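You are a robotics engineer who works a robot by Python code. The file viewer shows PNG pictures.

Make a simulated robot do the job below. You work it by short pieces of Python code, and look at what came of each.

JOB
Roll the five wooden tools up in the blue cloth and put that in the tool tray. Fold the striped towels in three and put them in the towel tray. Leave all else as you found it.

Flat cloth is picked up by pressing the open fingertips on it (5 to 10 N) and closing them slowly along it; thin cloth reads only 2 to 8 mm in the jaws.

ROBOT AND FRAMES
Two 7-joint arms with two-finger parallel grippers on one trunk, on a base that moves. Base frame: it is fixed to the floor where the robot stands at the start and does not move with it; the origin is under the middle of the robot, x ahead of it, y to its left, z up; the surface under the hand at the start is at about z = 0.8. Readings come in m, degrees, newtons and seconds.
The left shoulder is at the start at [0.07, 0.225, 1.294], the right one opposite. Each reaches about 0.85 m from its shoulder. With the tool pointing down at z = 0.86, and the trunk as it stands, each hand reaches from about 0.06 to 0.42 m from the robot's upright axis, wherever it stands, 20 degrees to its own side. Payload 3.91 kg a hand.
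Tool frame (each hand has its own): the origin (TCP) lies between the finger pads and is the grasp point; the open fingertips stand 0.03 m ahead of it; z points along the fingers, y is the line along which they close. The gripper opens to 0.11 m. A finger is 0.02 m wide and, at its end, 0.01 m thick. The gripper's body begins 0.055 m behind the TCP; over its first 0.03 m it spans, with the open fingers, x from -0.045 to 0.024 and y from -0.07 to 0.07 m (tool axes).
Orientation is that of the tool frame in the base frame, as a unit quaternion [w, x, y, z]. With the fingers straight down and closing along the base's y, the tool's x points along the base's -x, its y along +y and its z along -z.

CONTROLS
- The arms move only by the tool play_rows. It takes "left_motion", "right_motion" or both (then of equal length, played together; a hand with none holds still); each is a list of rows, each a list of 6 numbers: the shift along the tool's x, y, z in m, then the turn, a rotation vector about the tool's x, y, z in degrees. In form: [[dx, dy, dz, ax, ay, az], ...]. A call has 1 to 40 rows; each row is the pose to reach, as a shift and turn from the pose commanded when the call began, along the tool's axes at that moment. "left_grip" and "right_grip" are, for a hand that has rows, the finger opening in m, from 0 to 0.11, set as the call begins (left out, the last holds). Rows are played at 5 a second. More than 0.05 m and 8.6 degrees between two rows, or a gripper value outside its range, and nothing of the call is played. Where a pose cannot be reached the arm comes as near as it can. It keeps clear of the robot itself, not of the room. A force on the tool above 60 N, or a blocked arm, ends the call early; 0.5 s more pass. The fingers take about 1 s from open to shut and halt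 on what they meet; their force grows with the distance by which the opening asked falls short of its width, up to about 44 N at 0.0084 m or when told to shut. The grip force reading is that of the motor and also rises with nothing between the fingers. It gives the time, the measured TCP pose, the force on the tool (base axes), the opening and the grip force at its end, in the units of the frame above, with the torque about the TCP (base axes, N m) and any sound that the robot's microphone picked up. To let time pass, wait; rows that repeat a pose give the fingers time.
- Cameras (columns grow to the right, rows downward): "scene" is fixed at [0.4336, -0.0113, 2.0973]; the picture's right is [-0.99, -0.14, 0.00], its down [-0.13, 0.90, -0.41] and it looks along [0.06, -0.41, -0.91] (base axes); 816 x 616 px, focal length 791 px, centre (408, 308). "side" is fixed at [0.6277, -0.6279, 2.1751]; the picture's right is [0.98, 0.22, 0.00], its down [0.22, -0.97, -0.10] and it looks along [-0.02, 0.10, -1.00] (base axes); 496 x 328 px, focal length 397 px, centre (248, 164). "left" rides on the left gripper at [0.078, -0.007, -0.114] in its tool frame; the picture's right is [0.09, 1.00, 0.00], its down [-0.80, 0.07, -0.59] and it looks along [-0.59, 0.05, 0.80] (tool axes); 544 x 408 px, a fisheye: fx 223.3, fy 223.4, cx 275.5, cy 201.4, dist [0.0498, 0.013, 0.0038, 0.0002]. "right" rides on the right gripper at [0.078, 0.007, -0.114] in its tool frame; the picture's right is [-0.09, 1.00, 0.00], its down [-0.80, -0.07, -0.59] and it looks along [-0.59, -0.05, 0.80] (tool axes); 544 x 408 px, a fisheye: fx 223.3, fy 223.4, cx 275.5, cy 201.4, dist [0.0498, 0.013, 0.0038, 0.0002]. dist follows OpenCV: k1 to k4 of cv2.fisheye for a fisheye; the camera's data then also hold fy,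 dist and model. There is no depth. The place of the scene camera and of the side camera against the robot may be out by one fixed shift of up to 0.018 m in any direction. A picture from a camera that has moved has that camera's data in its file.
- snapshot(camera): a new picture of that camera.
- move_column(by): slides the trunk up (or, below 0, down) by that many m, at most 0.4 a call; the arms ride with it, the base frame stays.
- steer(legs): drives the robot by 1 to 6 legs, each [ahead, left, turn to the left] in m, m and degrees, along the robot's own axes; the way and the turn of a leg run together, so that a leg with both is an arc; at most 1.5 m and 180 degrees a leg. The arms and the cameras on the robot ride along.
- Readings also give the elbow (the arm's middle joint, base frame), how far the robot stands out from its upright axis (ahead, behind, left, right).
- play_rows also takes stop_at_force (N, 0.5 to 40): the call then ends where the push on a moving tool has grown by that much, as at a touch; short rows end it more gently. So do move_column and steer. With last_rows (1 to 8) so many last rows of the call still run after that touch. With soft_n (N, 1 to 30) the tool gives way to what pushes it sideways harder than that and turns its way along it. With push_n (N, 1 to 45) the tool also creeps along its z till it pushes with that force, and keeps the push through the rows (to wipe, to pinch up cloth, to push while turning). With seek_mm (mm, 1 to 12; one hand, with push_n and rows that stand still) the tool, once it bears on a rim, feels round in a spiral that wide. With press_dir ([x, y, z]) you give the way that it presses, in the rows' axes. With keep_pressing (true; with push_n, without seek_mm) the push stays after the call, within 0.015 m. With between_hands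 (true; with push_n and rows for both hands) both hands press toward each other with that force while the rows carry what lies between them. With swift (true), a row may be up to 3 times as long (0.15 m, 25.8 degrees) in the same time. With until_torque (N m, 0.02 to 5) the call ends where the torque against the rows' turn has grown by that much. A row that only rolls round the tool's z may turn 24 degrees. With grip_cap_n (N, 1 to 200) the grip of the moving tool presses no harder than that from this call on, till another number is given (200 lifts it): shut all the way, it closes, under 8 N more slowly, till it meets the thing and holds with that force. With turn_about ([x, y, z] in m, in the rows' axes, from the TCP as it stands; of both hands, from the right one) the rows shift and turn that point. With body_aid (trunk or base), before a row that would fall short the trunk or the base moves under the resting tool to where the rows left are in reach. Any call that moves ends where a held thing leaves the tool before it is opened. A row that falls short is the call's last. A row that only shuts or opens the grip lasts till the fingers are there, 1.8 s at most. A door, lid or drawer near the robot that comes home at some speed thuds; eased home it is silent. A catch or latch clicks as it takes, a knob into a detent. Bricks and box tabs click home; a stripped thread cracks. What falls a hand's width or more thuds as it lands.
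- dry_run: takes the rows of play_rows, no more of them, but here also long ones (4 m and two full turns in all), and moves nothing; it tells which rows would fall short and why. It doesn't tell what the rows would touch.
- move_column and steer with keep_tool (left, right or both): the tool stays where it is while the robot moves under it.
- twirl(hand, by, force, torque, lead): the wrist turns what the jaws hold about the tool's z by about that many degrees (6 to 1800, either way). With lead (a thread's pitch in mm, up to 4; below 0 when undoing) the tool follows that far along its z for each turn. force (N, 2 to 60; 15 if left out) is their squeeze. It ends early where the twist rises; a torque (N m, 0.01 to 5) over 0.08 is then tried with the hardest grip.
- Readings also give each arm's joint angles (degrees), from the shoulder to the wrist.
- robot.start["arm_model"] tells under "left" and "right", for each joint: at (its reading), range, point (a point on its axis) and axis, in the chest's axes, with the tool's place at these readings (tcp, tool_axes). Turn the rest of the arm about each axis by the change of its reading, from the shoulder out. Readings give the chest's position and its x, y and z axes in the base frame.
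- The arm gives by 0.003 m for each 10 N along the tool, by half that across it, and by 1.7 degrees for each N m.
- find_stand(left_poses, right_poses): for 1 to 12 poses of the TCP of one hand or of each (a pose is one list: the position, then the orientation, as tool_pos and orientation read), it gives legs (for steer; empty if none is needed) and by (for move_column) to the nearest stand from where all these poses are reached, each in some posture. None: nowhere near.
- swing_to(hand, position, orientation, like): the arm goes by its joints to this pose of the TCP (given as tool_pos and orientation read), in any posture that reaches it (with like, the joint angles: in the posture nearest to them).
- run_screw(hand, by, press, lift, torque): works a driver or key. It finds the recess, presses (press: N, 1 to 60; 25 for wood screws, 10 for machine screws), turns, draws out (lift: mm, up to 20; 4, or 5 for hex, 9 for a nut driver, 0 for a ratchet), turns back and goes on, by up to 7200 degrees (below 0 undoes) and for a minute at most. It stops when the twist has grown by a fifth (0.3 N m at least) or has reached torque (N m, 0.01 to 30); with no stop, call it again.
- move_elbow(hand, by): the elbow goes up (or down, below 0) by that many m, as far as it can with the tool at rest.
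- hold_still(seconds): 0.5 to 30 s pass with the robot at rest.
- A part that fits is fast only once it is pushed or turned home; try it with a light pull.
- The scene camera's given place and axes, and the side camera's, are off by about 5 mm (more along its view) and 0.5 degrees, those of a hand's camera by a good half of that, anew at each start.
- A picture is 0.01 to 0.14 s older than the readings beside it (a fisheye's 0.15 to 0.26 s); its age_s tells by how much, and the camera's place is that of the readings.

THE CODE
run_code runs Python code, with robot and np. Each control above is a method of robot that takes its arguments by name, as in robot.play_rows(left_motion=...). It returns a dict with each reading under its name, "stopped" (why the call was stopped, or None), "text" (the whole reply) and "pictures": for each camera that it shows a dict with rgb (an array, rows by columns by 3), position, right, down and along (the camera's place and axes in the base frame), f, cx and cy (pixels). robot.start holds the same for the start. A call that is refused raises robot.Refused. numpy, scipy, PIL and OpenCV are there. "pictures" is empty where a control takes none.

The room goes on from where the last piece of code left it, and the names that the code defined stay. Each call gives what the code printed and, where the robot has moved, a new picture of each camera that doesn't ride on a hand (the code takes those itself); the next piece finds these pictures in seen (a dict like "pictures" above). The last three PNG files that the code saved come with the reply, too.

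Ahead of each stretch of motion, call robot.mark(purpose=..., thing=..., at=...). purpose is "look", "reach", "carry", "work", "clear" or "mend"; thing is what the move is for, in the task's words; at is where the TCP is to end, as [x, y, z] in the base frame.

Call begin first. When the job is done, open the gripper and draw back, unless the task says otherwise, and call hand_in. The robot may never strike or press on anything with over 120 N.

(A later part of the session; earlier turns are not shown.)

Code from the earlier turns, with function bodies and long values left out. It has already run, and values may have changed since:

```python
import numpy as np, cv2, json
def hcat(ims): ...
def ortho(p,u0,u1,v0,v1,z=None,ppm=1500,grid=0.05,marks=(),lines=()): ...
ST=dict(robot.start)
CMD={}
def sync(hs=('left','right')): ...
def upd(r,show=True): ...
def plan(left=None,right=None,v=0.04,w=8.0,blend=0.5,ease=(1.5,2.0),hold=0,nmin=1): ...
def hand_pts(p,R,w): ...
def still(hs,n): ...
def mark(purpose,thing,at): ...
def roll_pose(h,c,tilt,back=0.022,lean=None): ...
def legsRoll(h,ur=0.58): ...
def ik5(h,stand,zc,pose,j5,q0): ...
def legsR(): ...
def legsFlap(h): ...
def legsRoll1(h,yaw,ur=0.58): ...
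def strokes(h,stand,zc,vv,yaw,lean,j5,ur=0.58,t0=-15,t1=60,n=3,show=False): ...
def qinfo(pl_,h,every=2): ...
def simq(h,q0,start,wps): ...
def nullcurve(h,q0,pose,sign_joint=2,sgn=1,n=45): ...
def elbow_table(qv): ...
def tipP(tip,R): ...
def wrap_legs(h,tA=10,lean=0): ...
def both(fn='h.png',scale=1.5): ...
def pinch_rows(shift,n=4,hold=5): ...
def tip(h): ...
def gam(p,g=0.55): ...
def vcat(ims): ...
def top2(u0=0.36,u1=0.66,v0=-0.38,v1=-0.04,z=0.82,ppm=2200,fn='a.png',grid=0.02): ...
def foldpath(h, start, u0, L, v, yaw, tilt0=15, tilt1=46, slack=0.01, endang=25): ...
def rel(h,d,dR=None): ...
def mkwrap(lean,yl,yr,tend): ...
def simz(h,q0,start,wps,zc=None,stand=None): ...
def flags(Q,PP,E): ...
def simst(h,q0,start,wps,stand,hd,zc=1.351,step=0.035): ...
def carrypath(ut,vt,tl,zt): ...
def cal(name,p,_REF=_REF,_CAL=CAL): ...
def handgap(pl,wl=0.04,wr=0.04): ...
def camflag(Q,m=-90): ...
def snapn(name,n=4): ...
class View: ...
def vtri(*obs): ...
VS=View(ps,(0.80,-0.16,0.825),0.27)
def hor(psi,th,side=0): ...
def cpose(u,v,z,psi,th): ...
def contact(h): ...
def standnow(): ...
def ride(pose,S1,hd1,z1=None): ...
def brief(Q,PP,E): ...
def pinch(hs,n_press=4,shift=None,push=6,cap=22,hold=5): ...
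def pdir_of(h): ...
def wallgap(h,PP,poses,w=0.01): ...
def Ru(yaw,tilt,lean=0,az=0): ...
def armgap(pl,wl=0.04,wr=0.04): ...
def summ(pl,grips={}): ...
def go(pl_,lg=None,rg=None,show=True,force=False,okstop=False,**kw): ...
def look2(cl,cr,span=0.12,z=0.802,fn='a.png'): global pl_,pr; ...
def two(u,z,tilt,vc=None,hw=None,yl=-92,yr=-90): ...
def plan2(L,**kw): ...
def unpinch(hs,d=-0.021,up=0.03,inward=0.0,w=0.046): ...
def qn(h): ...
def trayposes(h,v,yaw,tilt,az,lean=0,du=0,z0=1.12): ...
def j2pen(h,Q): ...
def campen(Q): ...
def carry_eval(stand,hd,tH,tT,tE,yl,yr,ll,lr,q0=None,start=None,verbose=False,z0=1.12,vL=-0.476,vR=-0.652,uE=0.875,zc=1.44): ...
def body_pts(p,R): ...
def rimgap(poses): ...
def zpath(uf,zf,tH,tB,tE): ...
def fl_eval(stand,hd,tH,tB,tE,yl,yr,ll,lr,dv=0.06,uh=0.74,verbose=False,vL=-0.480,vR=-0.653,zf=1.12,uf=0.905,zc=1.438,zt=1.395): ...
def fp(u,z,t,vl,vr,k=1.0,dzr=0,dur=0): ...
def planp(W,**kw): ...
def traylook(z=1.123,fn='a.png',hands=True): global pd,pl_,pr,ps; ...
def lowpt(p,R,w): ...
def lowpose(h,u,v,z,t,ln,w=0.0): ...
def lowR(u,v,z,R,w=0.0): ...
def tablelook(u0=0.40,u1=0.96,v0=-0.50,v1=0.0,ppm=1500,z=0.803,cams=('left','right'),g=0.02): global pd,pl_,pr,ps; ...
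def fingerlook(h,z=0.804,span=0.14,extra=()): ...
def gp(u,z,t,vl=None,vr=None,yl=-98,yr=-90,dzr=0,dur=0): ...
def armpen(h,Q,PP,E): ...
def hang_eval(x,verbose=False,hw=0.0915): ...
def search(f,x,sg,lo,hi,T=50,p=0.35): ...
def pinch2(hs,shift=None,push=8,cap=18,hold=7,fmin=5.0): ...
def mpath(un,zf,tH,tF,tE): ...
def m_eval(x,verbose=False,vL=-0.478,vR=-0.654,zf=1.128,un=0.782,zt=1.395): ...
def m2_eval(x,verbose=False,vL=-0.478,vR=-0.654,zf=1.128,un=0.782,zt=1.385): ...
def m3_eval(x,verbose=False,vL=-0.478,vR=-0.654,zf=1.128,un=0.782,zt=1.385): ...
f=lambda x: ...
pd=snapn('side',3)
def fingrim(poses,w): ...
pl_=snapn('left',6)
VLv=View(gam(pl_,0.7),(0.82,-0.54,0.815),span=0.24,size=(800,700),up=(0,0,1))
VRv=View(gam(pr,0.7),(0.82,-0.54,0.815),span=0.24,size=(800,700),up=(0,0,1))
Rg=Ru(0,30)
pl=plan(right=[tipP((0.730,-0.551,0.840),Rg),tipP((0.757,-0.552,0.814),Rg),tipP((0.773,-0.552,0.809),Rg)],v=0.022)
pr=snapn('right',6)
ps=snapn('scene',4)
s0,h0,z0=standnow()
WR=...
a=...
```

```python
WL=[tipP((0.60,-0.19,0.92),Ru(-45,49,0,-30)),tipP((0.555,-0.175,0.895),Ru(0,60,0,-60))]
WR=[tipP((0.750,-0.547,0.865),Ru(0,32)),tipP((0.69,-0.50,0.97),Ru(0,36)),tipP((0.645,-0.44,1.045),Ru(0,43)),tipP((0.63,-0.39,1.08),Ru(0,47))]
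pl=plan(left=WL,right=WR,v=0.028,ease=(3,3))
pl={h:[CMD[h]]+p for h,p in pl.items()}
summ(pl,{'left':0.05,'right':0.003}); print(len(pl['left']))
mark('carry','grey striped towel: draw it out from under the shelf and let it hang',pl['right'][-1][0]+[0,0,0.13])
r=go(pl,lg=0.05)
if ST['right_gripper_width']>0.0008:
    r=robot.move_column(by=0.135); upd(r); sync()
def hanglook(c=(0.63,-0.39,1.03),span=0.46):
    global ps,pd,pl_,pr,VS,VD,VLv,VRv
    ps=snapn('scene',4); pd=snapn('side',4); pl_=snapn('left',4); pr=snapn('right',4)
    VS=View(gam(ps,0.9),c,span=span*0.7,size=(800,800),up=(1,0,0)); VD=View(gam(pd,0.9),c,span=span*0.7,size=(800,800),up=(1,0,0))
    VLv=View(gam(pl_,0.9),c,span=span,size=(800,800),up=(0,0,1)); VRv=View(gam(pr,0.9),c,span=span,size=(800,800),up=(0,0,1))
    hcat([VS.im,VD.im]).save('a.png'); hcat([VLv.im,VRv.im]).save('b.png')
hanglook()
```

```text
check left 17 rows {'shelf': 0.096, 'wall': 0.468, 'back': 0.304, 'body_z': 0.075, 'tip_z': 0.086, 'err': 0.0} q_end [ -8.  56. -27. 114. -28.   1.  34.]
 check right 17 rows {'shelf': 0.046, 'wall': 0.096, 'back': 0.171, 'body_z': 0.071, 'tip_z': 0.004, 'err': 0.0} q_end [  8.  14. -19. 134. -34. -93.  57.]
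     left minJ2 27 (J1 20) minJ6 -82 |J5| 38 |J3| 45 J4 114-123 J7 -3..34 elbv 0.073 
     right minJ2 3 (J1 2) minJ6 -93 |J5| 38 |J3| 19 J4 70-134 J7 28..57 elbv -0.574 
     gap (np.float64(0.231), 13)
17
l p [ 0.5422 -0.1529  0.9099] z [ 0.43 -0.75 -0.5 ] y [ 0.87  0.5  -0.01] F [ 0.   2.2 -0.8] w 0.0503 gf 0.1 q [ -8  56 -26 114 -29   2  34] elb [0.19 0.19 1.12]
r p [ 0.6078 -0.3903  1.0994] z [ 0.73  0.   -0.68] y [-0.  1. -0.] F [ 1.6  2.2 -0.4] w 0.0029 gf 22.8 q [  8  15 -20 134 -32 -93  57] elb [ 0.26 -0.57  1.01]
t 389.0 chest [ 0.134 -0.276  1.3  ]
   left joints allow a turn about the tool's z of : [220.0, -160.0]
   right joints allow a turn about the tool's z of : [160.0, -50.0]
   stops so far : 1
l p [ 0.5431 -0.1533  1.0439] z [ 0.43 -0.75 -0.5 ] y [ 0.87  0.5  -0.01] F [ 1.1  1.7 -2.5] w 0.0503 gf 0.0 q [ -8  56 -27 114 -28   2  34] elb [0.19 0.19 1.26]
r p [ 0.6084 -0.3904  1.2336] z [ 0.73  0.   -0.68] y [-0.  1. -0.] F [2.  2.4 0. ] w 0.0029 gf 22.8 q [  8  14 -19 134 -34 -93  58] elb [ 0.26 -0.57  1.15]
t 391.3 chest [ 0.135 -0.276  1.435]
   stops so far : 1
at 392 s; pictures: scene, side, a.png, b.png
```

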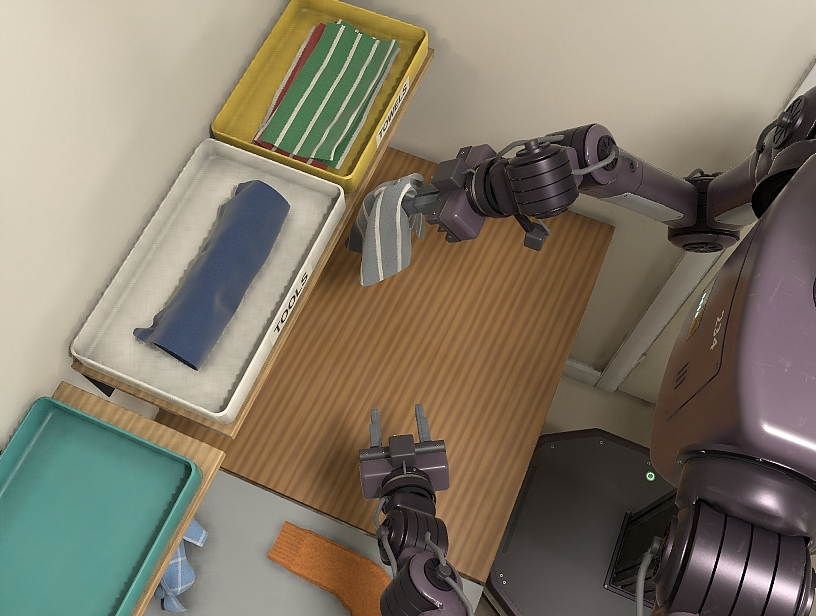

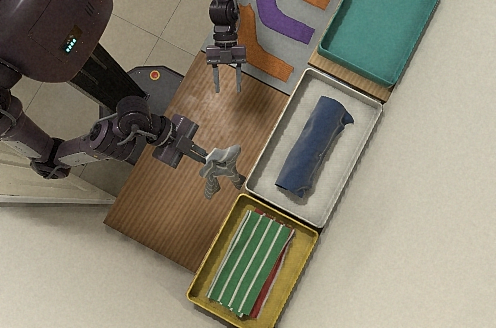

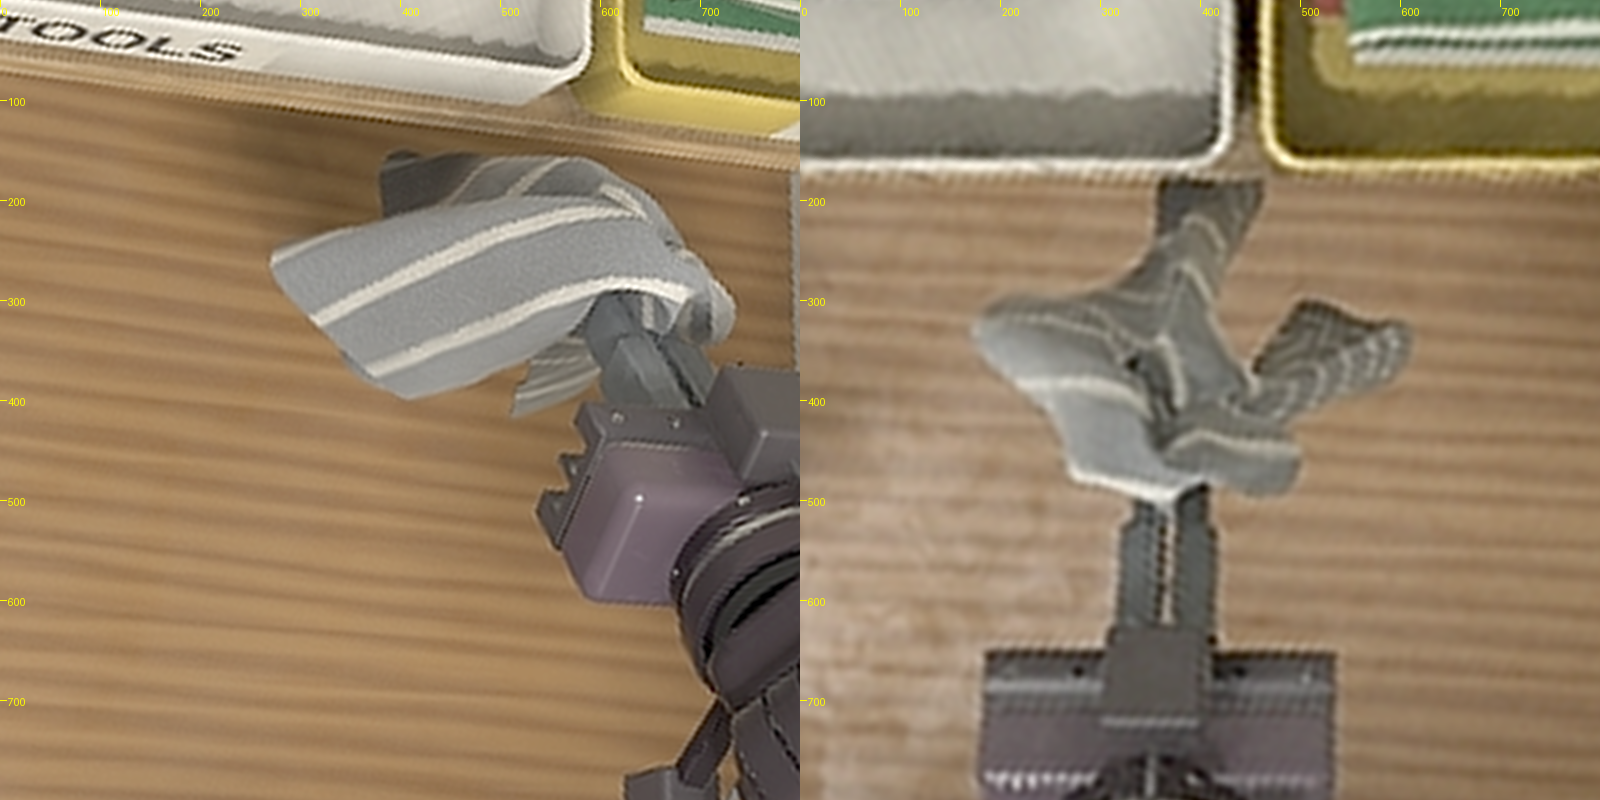

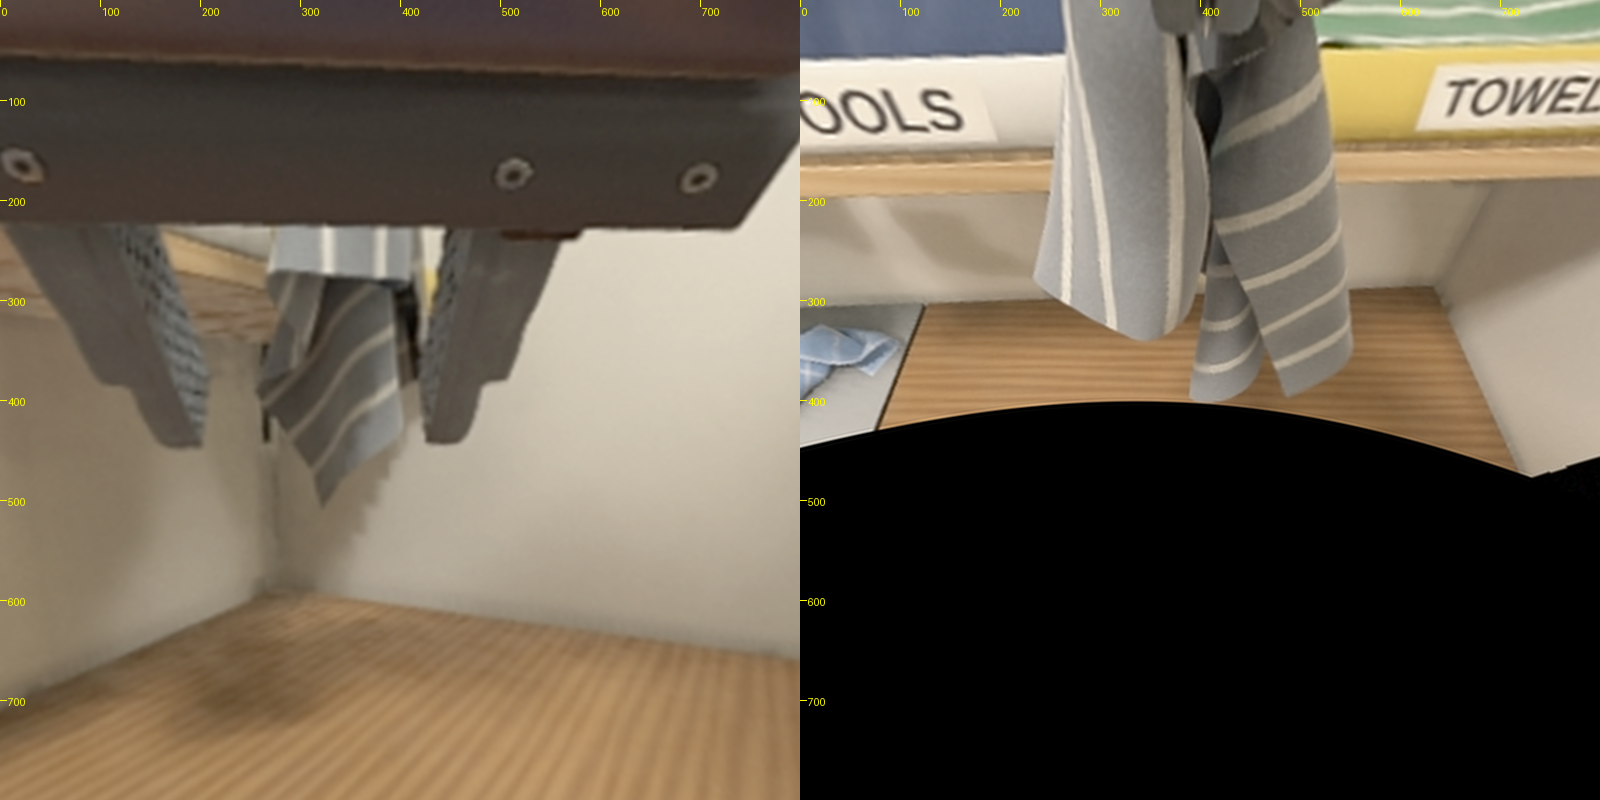

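```python
pr=snapn('right',10); pl_=snapn('left',10); ps=snapn('scene',8)
VR1=View(gam(pr,0.8),(0.64,-0.39,1.20),span=0.16,size=(800,800),up=(0,0,1)); VR2=View(gam(pr,0.8),(0.65,-0.39,1.09),span=0.30,size=(800,800),up=(0,0,1))
hcat([VR1.im,VR2.im]).save('a.png')
VL2=View(gam(pl_,0.7),(0.65,-0.39,1.02),span=0.22,size=(800,800),up=(0,0,1)); VS2=View(gam(ps,0.9),(0.65,-0.38,1.15),span=0.2,size=(800,800),up=(1,0,0))
hcat([VL2.im,VS2.im]).save('b.png')
```

```text
at 393 s; pictures: a.png, b.png
```

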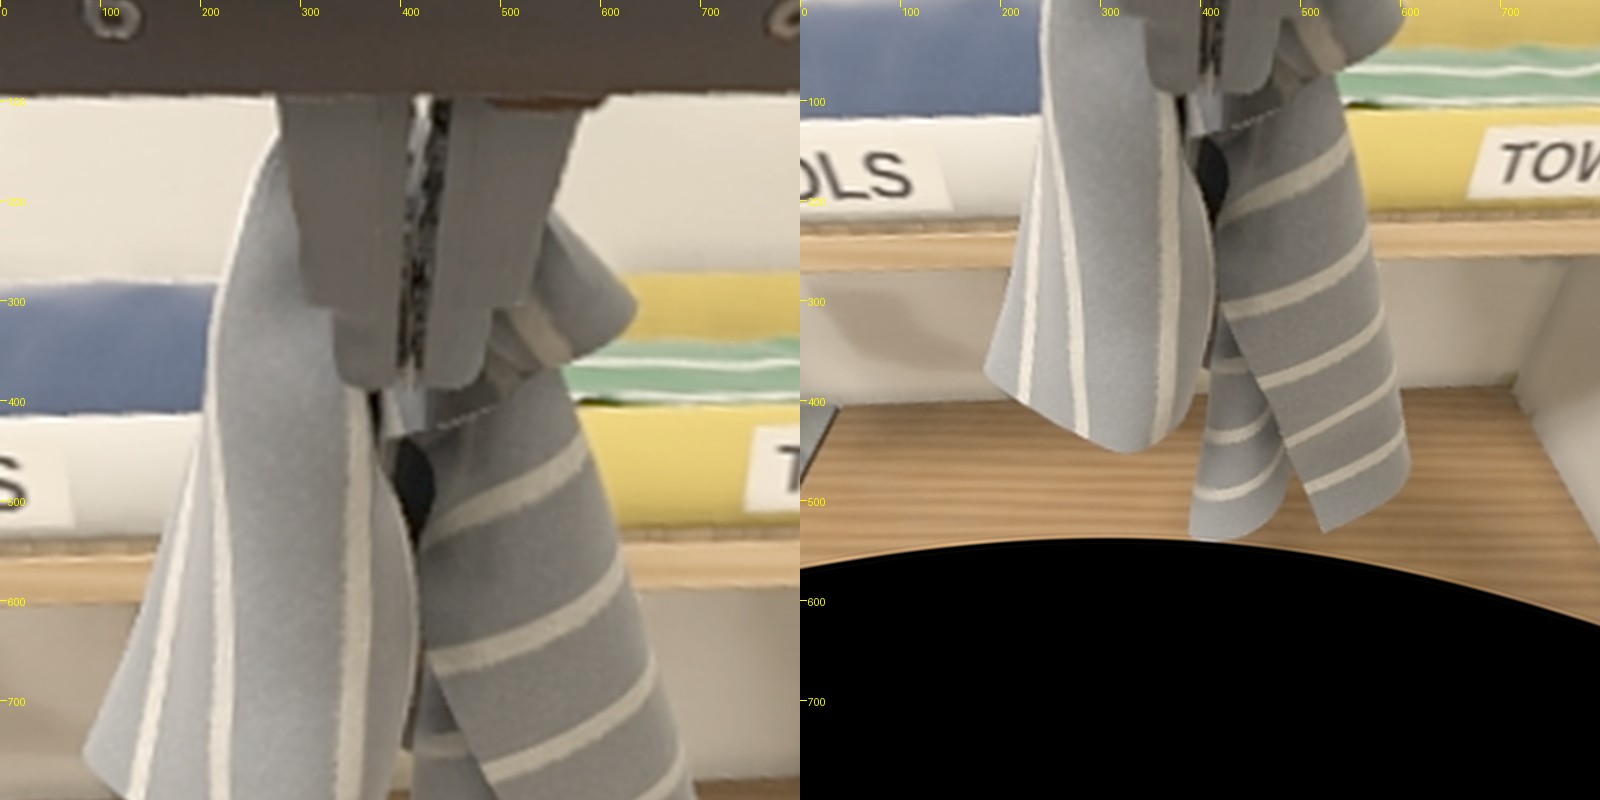

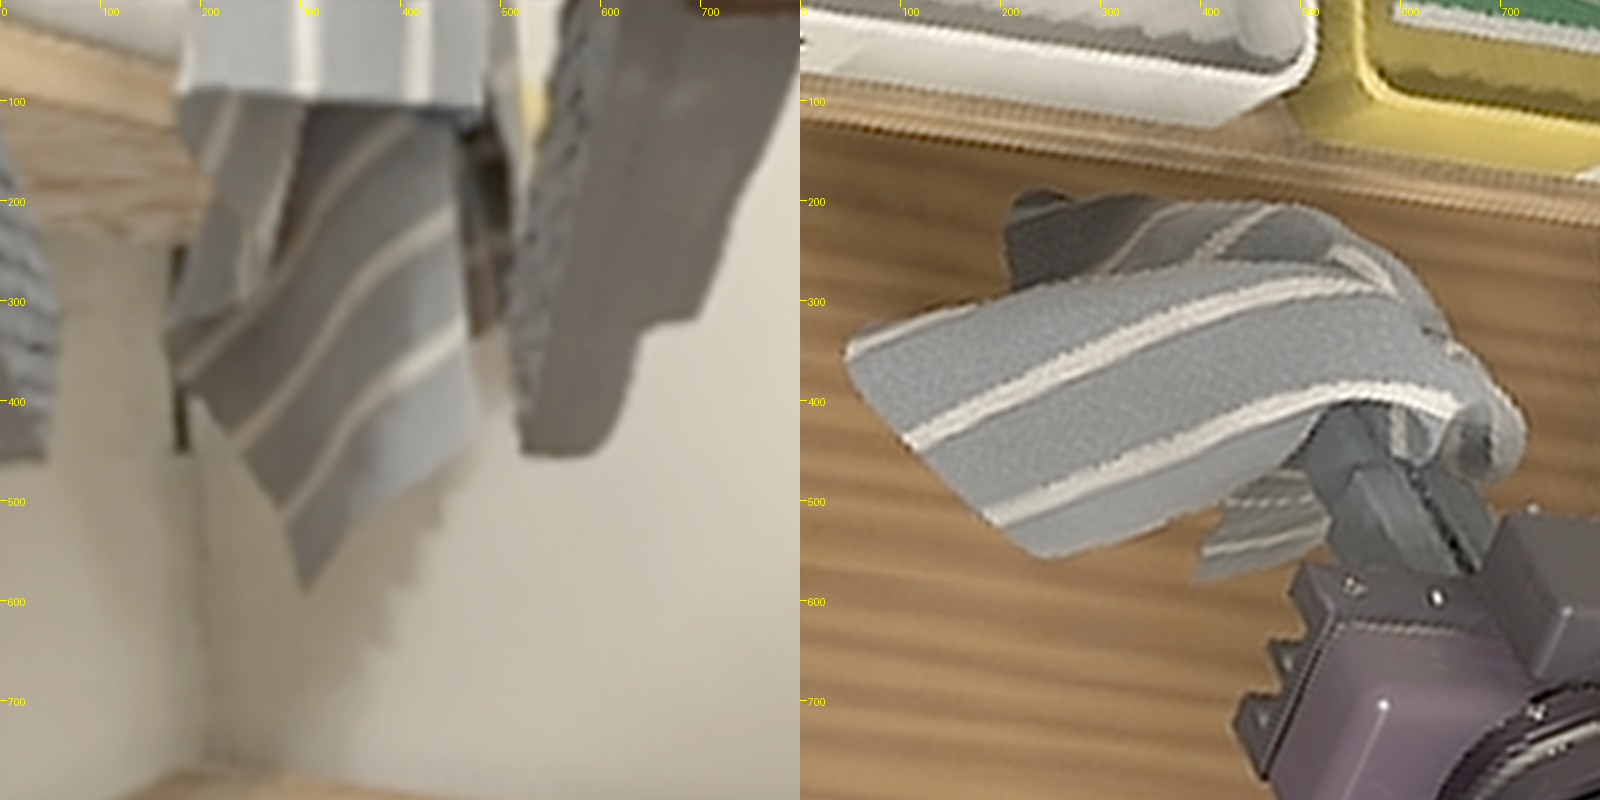

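```python
P={}
for k,(a_,b_,c_) in {'s1':((360,442),(192,521),(417,103)),'s2':((283,436),(113,443),(304,100)),'s3':((227,400),(50,352),(180,92))}.items():
    print(k,'R+S',vtri((VR2,*a_),(VS2,*b_)),'L+S',vtri((VL2,*c_),(VS2,*b_)),'R+L',vtri((VR2,*a_),(VL2,*c_)))
print('alt: R s2 = S lower', vtri((VR2,283,436),(VS2,192,521)), vtri((VR2,283,436),(VL2,417,103)), vtri((VR2,227,400),(VL2,304,100)))
print('lowcorner',vtri((VL2,307,592),(VR2,390,537)),vtri((VL2,307,592),(VR2,525,532)))
print('rightcorner',vtri((VS2,393,582),(VR2,525,532)))
```

```text
s1 R+S (array([ 0.6363, -0.3674,  1.0726]), np.float64(0.0097)) L+S (array([ 0.6255, -0.3494,  1.0931]), np.float64(0.0007)) R+L (array([ 0.6319, -0.373 ,  1.0939]), np.float64(0.0052))
s2 R+S (array([ 0.6527, -0.341 ,  1.0659]), np.float64(0.0031)) L+S (array([ 0.6441, -0.3276,  1.0919]), np.float64(0.0008)) R+L (array([ 0.6447, -0.3423,  1.0885]), np.float64(0.0084))
s3 R+S (array([ 0.6722, -0.3183,  1.071 ]), np.float64(0.0003)) L+S (array([ 0.6661, -0.3094,  1.0927]), np.float64(0.0007)) R+L (array([ 0.6647, -0.3183,  1.0879]), np.float64(0.0081))
alt: R s2 = S lower (array([ 0.6263, -0.3486,  1.0961]), np.float64(0.0011)) (array([ 0.6265, -0.35  ,  1.0945]), np.float64(0.0019)) (array([ 0.6453, -0.3281,  1.0938]), np.float64(0.0023))
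lowcorner (array([ 0.6758, -0.3851,  0.9651]), np.float64(0.0011)) (array([ 0.7054, -0.4594,  0.9454]), np.float64(0.0152))
rightcorner (array([ 0.6275, -0.4395,  1.0328]), np.float64(0.0018))
at 393 s; pictures: none, as the robot has not moved
```

```python
pd=snapn('side',10); ps=snapn('scene',8); pr=snapn('right',8); pl_=snapn('left',8)
Dp=np.array([0.6275,-0.4395,1.0328]); Cp=np.array([0.6758,-0.3851,0.9651])
mk=[Dp,Cp,(0.6263,-0.3486,1.0961)]
VD3=View(gam(pd,0.8),(0.65,-0.43,1.05),span=0.2,size=(800,800),up=(1,0,0),marks=mk); VS3=View(gam(ps,0.8),(0.63,-0.43,1.05),span=0.12,size=(800,800),up=(1,0,0),marks=mk)
hcat([VD3.im,VS3.im]).save('a.png')
VR3=View(gam(pr,0.8),(0.635,-0.43,1.07),span=0.18,size=(800,800),up=(0,0,1),marks=mk); VL3=View(gam(pl_,0.6),(0.635,-0.43,1.05),span=0.14,size=(800,800),up=(0,0,1),marks=mk)
hcat([VR3.im,VL3.im]).save('b.png')
```

```text
at 393 s; pictures: a.png, b.png
```

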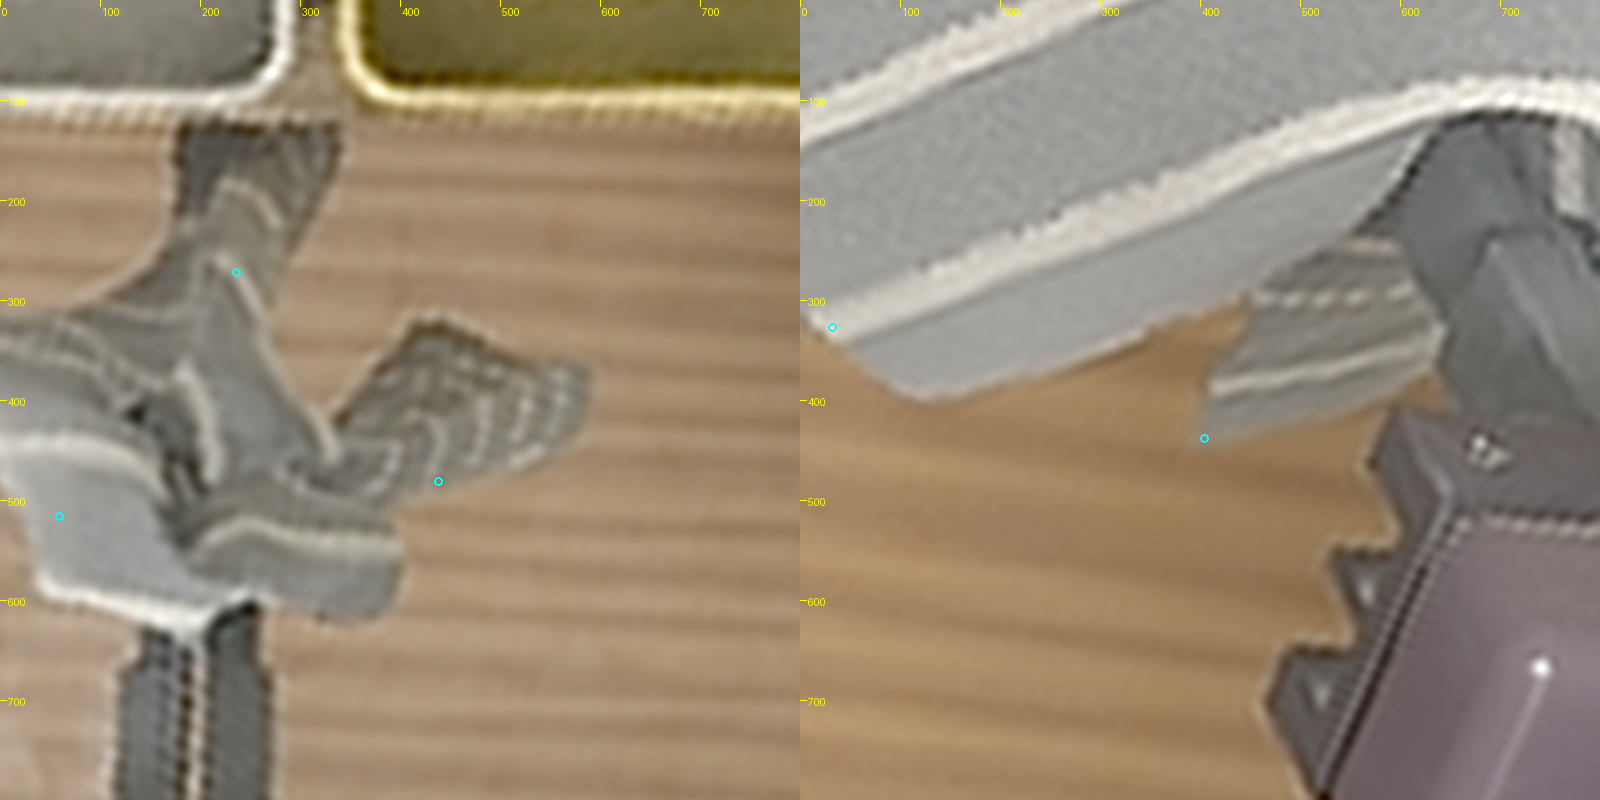

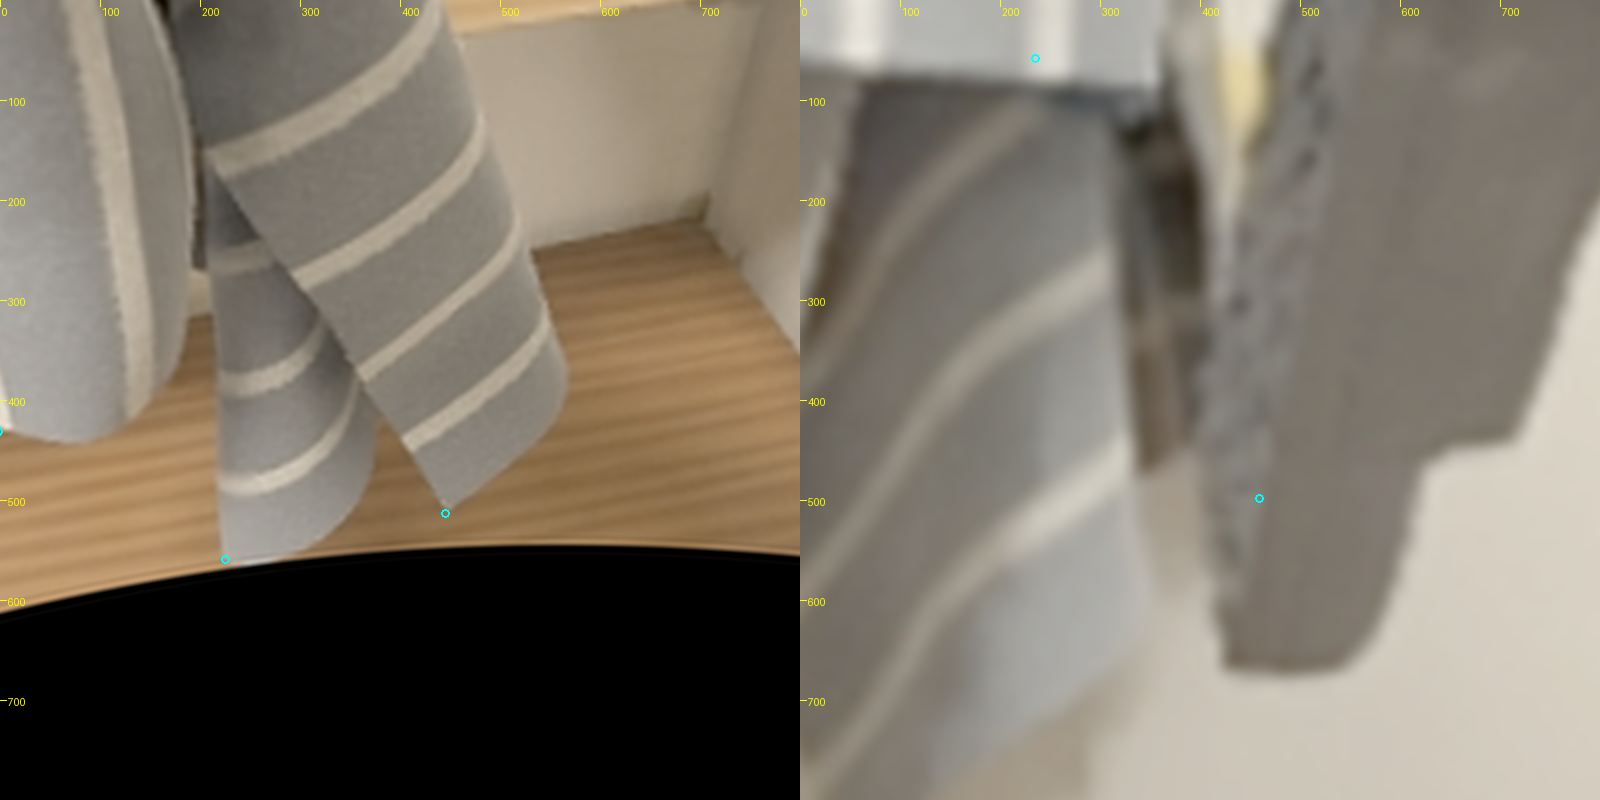

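```python
s0,h0,z0=standnow()
G=np.array([0.636,-0.459,1.057])
for az in(-55,-65,-75):
  for t in (80,90,100):
    R_=Ru(0,t,0,az); d=R_[:,2]
    WL=[tipP(G-d*0.13,R_),tipP(G,R_)]
    a=simst('left',qn('left'),CMD['left'],WL,s0,h0,z0,step=0.025)
    pl=plan(left=WL,v=0.04); pl['right']=[CMD['right']]*len(pl['left'])
    B=hand_pts(*WL[-1],0.034)[1]
    print('L',az,t,brief(*a),'J4<%.0f'%a[0][:,3].max(),'elb',a[1][-1,3].round(2),'gap',armgap(pl,0.034,0.003),'body top %.3f maxu %.3f'%(B[:6*3][2::3][:,2].max(),B[:,0].max()))
```

```text
L -55 80 [ 10.   8. -47.  85. -11.  -4.  11.] J2>8 J6>-5 |J5|<26 J4>85 ev -0.02 sh 0.134 J4<114 elb [ 0.27 -0.02  1.14] gap (np.float64(0.091), 9) body top 1.126 maxu 0.651
L -55 90 [  9.   6. -46.  78.  -9.  12.   9.] J2>6 J6>1 |J5|<25 J4>78 ev -0.03 sh 0.138 J4<113 elb [ 0.26 -0.03  1.14] gap (np.float64(0.108), 8) body top 1.102 maxu 0.646
L -55 100 [ 10.   3. -46.  68.  -9.  28.   6.] J2>3 J6>3 |J5|<24 J4>68 ev -0.05 sh 0.144 J4<112 elb [ 0.27 -0.05  1.14] gap (np.float64(0.126), 9) body top 1.076 maxu 0.649
L -65 80 [ 17.  10. -47.  80. -22.   2.  16.] J2>10 J6>1 |J5|<28 J4>80 ev -0.01 sh 0.110 J4<113 elb [ 0.3  -0.01  1.15] gap (np.float64(0.09), 8) body top 1.126 maxu 0.669
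L -65 90 [ 16.   8. -47.  73. -20.  17.  12.] J2>8 J6>3 |J5|<27 J4>73 ev -0.02 sh 0.114 J4<111 elb [ 0.3  -0.02  1.15] gap (np.float64(0.107), 8) body top 1.102 maxu 0.665
L -65 100 [ 17.   5. -47.  64. -18.  32.   9.] J2>5 J6>5 |J5|<26 J4>64 ev -0.03 sh 0.121 J4<110 elb [ 0.3  -0.03  1.15] gap (np.float64(0.124), 9) body top 1.076 maxu 0.668
L -75 80 [ 25.  11. -49.  73. -32.  10.  18.] J2>11 J6>2 |J5|<37 J4>73 ev -0.00 sh 0.083 J4<111 elb [ 0.34 -0.    1.17] gap (np.float64(0.09), 7) body top 1.126 maxu 0.686
L -75 90 [ 24.   9. -49.  66. -30.  24.  14.] J2>9 J6>5 |J5|<33 J4>66 ev -0.01 sh 0.087 J4<110 elb [ 0.34 -0.01  1.17] gap (np.float64(0.107), 8) body top 1.102 maxu 0.684
L -75 100 [ 25.   5. -51.  55. -28.  39.  10.] J2>5 J6>7 |J5|<32 J4>55 ev -0.03 sh 0.096 J4<109 elb [ 0.34 -0.03  1.17] gap (np.float64(0.125), 9) body top 1.076 maxu 0.685
at 393 s; pictures: none, as the robot has not moved
```

```python
Rd=Ru(0,97,0,-62); d=Rd[:,2]
pl=plan(left=[tipP(G-d*0.16+[0,0,-0.005],Ru(0,90,0,-62)),tipP(G-d*0.06,Rd)],v=0.035)
summ(dict(pl,right=[CMD['right']]*len(pl['left'])),{'left':0.034,'right':0.003})
mark('reach','grey striped towel: the free corner of the held long edge',tipP(G,Rd)[0])
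r=go(pl,lg=0.034)
pl_=snapn('left',6); pr=snapn('right',6); ps=snapn('scene',4); pd=snapn('side',4)
mk=[G,Dp]
VL3=View(gam(pl_,0.7),G,span=0.2,size=(800,800),up=(0,0,1),marks=mk); VR3=View(gam(pr,0.8),(0.635,-0.43,1.07),span=0.18,size=(800,800),up=(0,0,1),marks=mk)
hcat([VL3.im,VR3.im]).save('a.png')
VD3=View(gam(pd,0.8),(0.63,-0.43,1.05),span=0.2,size=(800,800),up=(1,0,0),marks=mk); VS3=View(gam(ps,0.8),(0.63,-0.43,1.05),span=0.16,size=(800,800),up=(1,0,0),marks=mk)
hcat([VD3.im,VS3.im]).save('b.png')
```

```text
check left 9 rows {'shelf': 0.093, 'wall': 0.362, 'back': 0.327, 'body_z': 0.132, 'tip_z': 0.22, 'err': 0.0} q_end [  8.  14. -45.  78. -17.  27.  10.]
 check right 9 rows {'shelf': 0.105, 'wall': 0.104, 'back': 0.323, 'body_z': 0.288, 'tip_z': 0.406, 'err': 0.0} q_end [  7.  14. -18. 133. -35. -92.  58.]
     left minJ2 14 (J1 8) minJ6 3 |J5| 27 |J3| 45 J4 78-112 J7 10..31 elbv 0.012 
     right minJ2 14 (J1 7) minJ6 -92 |J5| 35 |J3| 18 J4 133-133 J7 58..58 elbv -0.566 
     gap (np.float64(0.147), 8)
l p [ 0.5943 -0.379   1.0468] z [ 0.47 -0.87  0.12] y [ 0.88  0.47 -0.  ] F [ 1.2  1.4 -1. ] w 0.0352 gf 0.1 q [  7  15 -44  79 -17  27  10] elb [0.25 0.01 1.15]
r p [ 0.6081 -0.3916  1.2343] z [ 0.73 -0.   -0.68] y [0. 1. 0.] F [ 1.9  2.1 -0.6] w 0.0029 gf 23.1 q [  8  14 -19 134 -34 -93  58] elb [ 0.26 -0.57  1.15]
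t 395.8 chest [ 0.135 -0.277  1.435]
   left joints allow a turn about the tool's z of : [250.0, -160.0]
   stops so far : 1
at 396 s; pictures: scene, side, a.png, b.png
```

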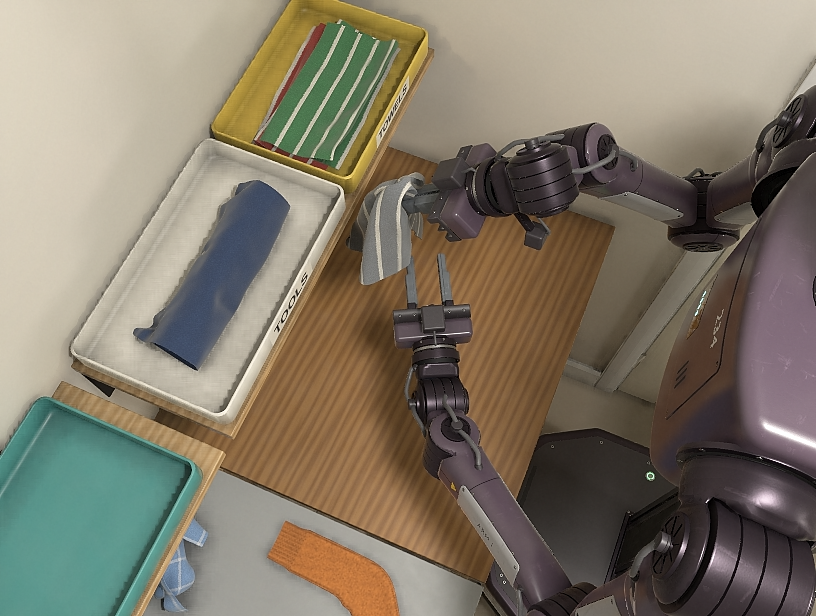

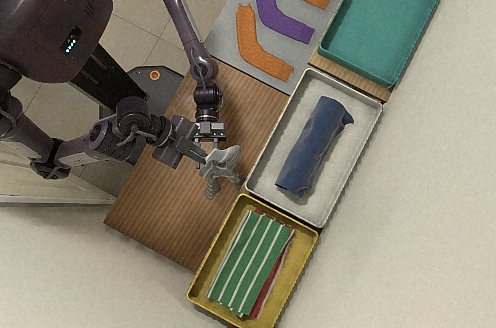

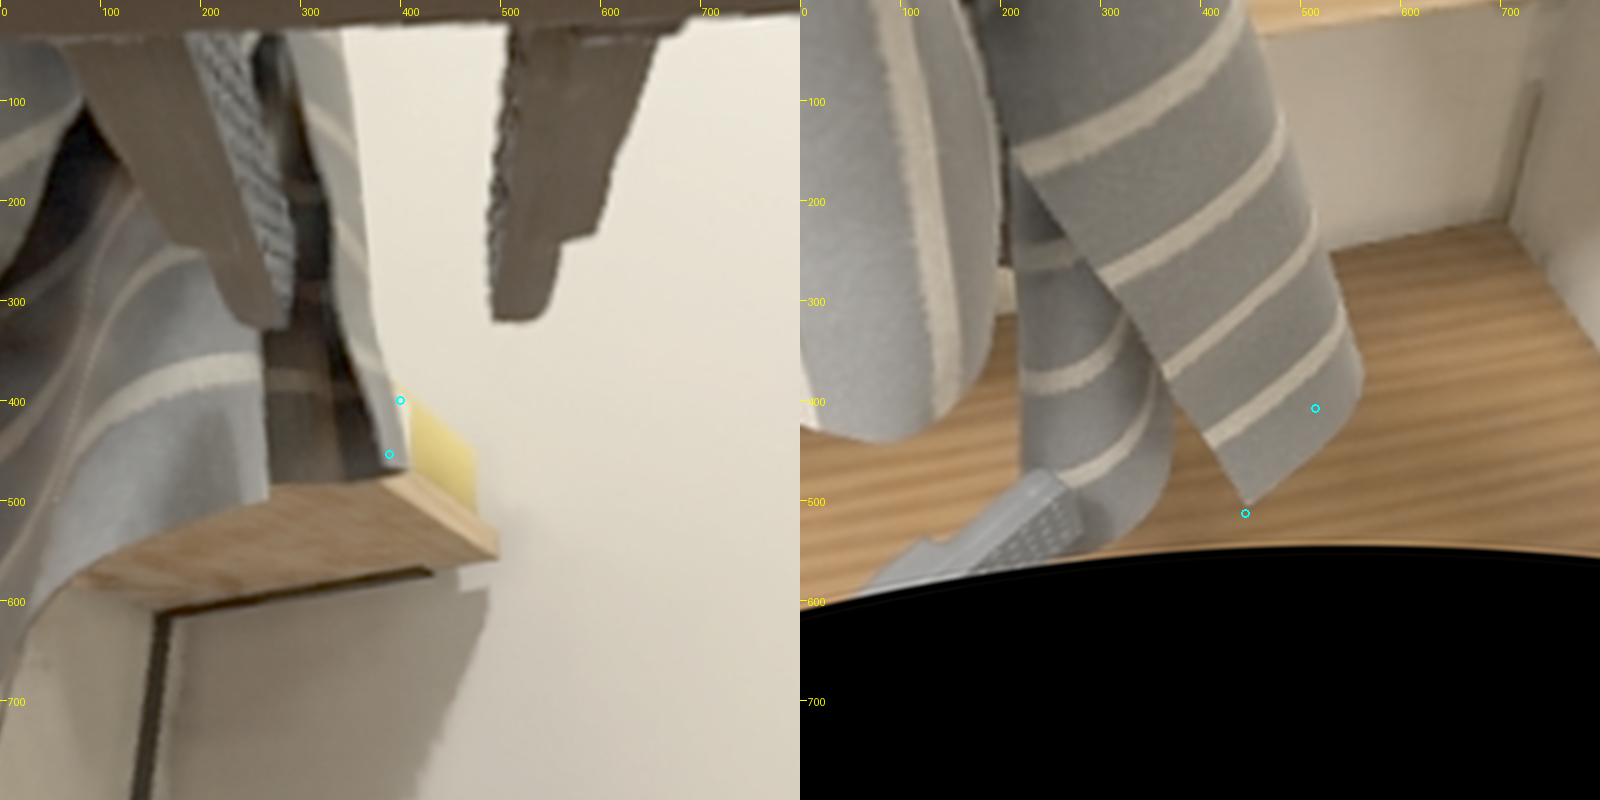

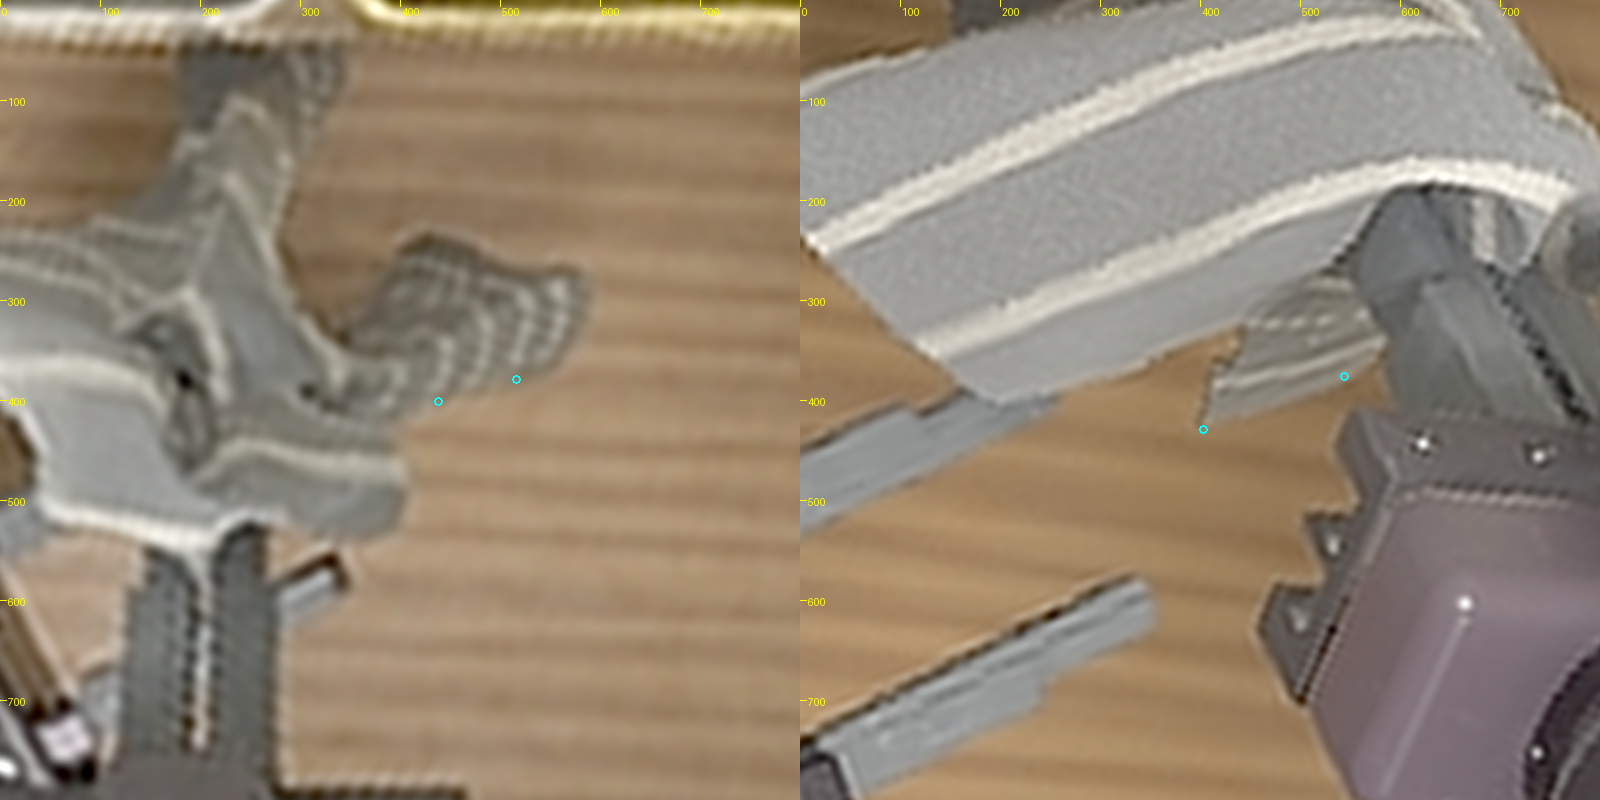

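```python
G2=G+np.array([0.002,0.0,-0.001])
pl=plan(left=[tipP(G2,Rd)],v=0.025)
r=go(pl,show=False)
pr=snapn('right',3); A=View(gam(pr,0.8),(0.635,-0.43,1.07),span=0.18,size=(530,600),up=(0,0,1)).im
pl_=snapn('left',3); B=View(gam(pl_,0.7),G,span=0.14,size=(530,600),up=(0,0,1)).im
hcat([A,B]).save('a.png')
```

```text
at 397 s; pictures: scene, side, a.png
```

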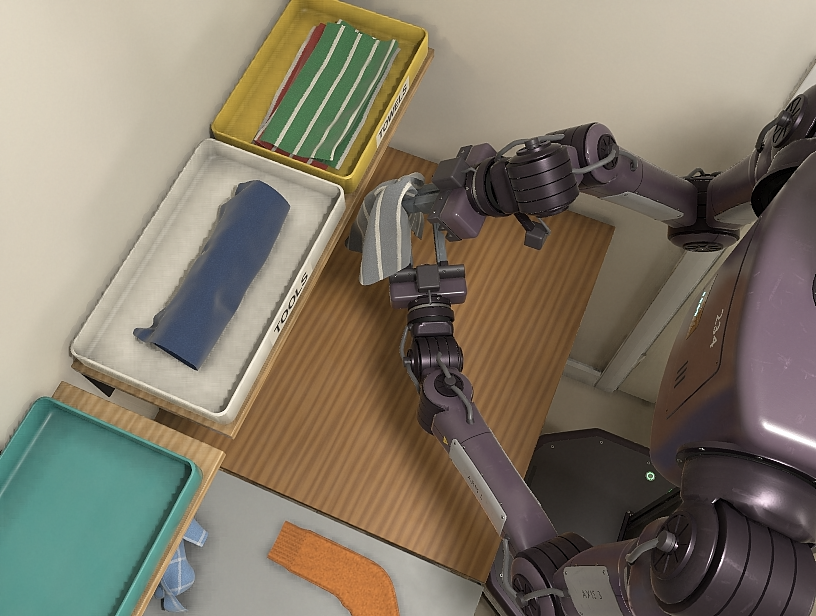

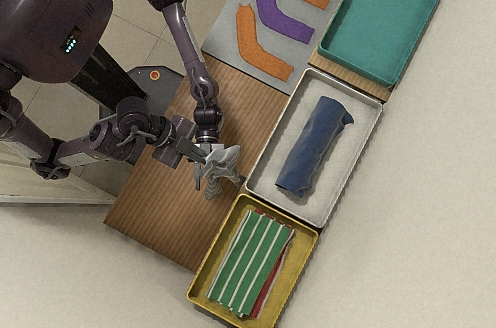

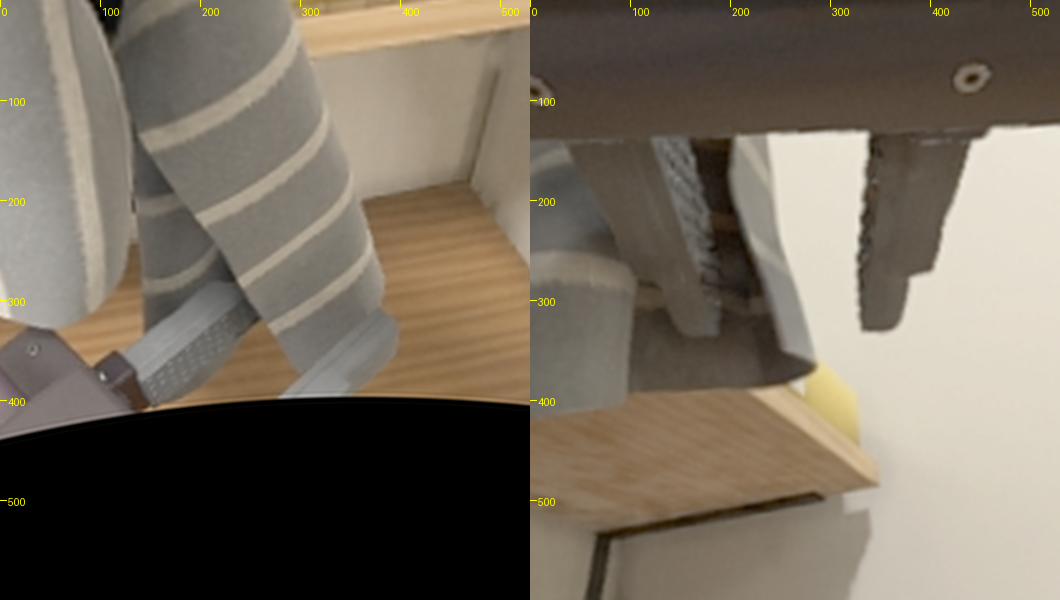

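```python
mark('work','grey striped towel: grip the second corner',CMD['left'][0])
r=go(still(['left'],1),lg=0,grip_cap_n=22)
s0,h0,z0=standnow()
for yr in (0,25,45):
  for tr in (25,40):
    WR=[tipP((0.65,-0.42,1.15),Ru(yr/2,(47+tr)/2)),tipP((0.675,-0.43,1.085),Ru(yr,tr)),tipP((0.69,-0.44,1.05),Ru(yr,tr)),tipP((0.57,-0.44,0.93),Ru(yr,tr*0.8)),tipP((0.46,-0.44,0.825),Ru(yr,tr*0.6))]
    a=simst('right',qn('right'),CMD['right'],WR,s0,h0,z0,step=0.025); print('R',yr,tr,brief(*a),'J4<%.0f'%a[0][:,3].max(),'J7>%.0f'%a[0][:,6].min())
for yl,tl,az in ((-90,40,0),(-90,50,0),(-70,45,-20),(-45,45,-45),(0,35,-80)):
    WL=[tipP((0.60,-0.33,1.06),Ru(0,80,0,-62)),tipP((0.66,-0.18,1.08),Ru(yl,tl,0,az)),tipP((0.69,-0.15,1.05),Ru(yl,tl,0,az)),tipP((0.57,-0.15,0.93),Ru(yl,tl*0.9,0,az)),tipP((0.46,-0.15,0.825),Ru(yl,tl*0.8,0,az))]
    a=simst('left',qn('left'),CMD['left'],WL,s0,h0,z0,step=0.025); print('L',yl,tl,az,brief(*a),'J4<%.0f'%a[0][:,3].max())
```

```text
l p [ 0.6244 -0.4323  1.0528] z [ 0.47 -0.88  0.12] y [0.88 0.47 0.  ] F [ 1.9  1.1 -1.1] w 0.0019 gf 44.2 q [ 14   6 -46  69 -16  26   9] elb [ 0.29 -0.03  1.15]
r p [ 0.6081 -0.3919  1.2342] z [ 0.73 -0.   -0.68] y [0. 1. 0.] F [ 2.   1.8 -0.6] w 0.0029 gf 23.2 q [  7  14 -19 134 -34 -93  58] elb [ 0.26 -0.57  1.15]
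t 399.2 chest [ 0.135 -0.277  1.435]
   left_mean force : [1.51, 0.93, -1.56]
   right_mean force : [2.4, 1.14, -0.66]
   left joints allow a turn about the tool's z of : [260.0, -100.0]
   stops so far : 1
R 0 25 [-18.  30. -33. 102.  -8. -58.  50.] J2>-0 J6>-93 |J5|<35 J4>102 ev -0.64 sh 0.068 J4<131 J7>38
R 0 40 [ -7.  43. -56. 102.  10. -51.  59.] J2>16 J6>-88 |J5|<35 J4>102 ev -0.69 sh 0.097 J4<132 J7>57
R 25 25 [-15.  34. -36. 102. -11. -58.  32.] J2>-2 J6>-93 |J5|<43 J4>102 ev -0.65 sh 0.068 J4<131 J7>20
R 25 40 [ -2.  46. -63. 102.   9. -51.  40.] J2>15 J6>-88 |J5|<40 J4>102 ev -0.70 sh 0.097 J4<132 J7>40
R 45 25 [-12.  36. -39. 102. -13. -57.  16.] J2>-4 J6>-94 |J5|<50 J4>101 ev -0.66 sh 0.069 CAM J4<131 J7>5
R 45 40 [  2.  47. -67. 102.   8. -51.  24.] J2>15 J6>-88 |J5|<45 J4>102 ev -0.71 sh 0.097 J4<132 J7>24
L -90 40 0 [  34.   40. -113.   99.   26.  -59.   -4.] J2>10 J6>-73 |J5|<53 J4>75 ev -0.01 sh 0.096 J4<114
L -90 50 0 [  20.   37. -106.   93.   50.  -51.  -28.] J2>10 J6>-69 |J5|<50 J4>75 ev -0.01 sh 0.116 J4<118
L -70 45 -20 [ -1.  45. -73.  99.  23. -34. -27.] J2>10 J6>-50 |J5|<33 J4>75 ev -0.01 sh 0.102 J4<117
L -45 45 -45 [ -6.  48. -56.  99.  -4. -20. -15.] J2>10 J6>-25 |J5|<46 J4>75 ev -0.01 sh 0.078 J4<110
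L 0 35 -80 [  9.  47. -56.  92. -39. -18.  16.] J2>10 J6>-18 |J5|<76 J4>75 ev -0.01 sh 0.019 J4<102
at 399 s; pictures: scene, side
```

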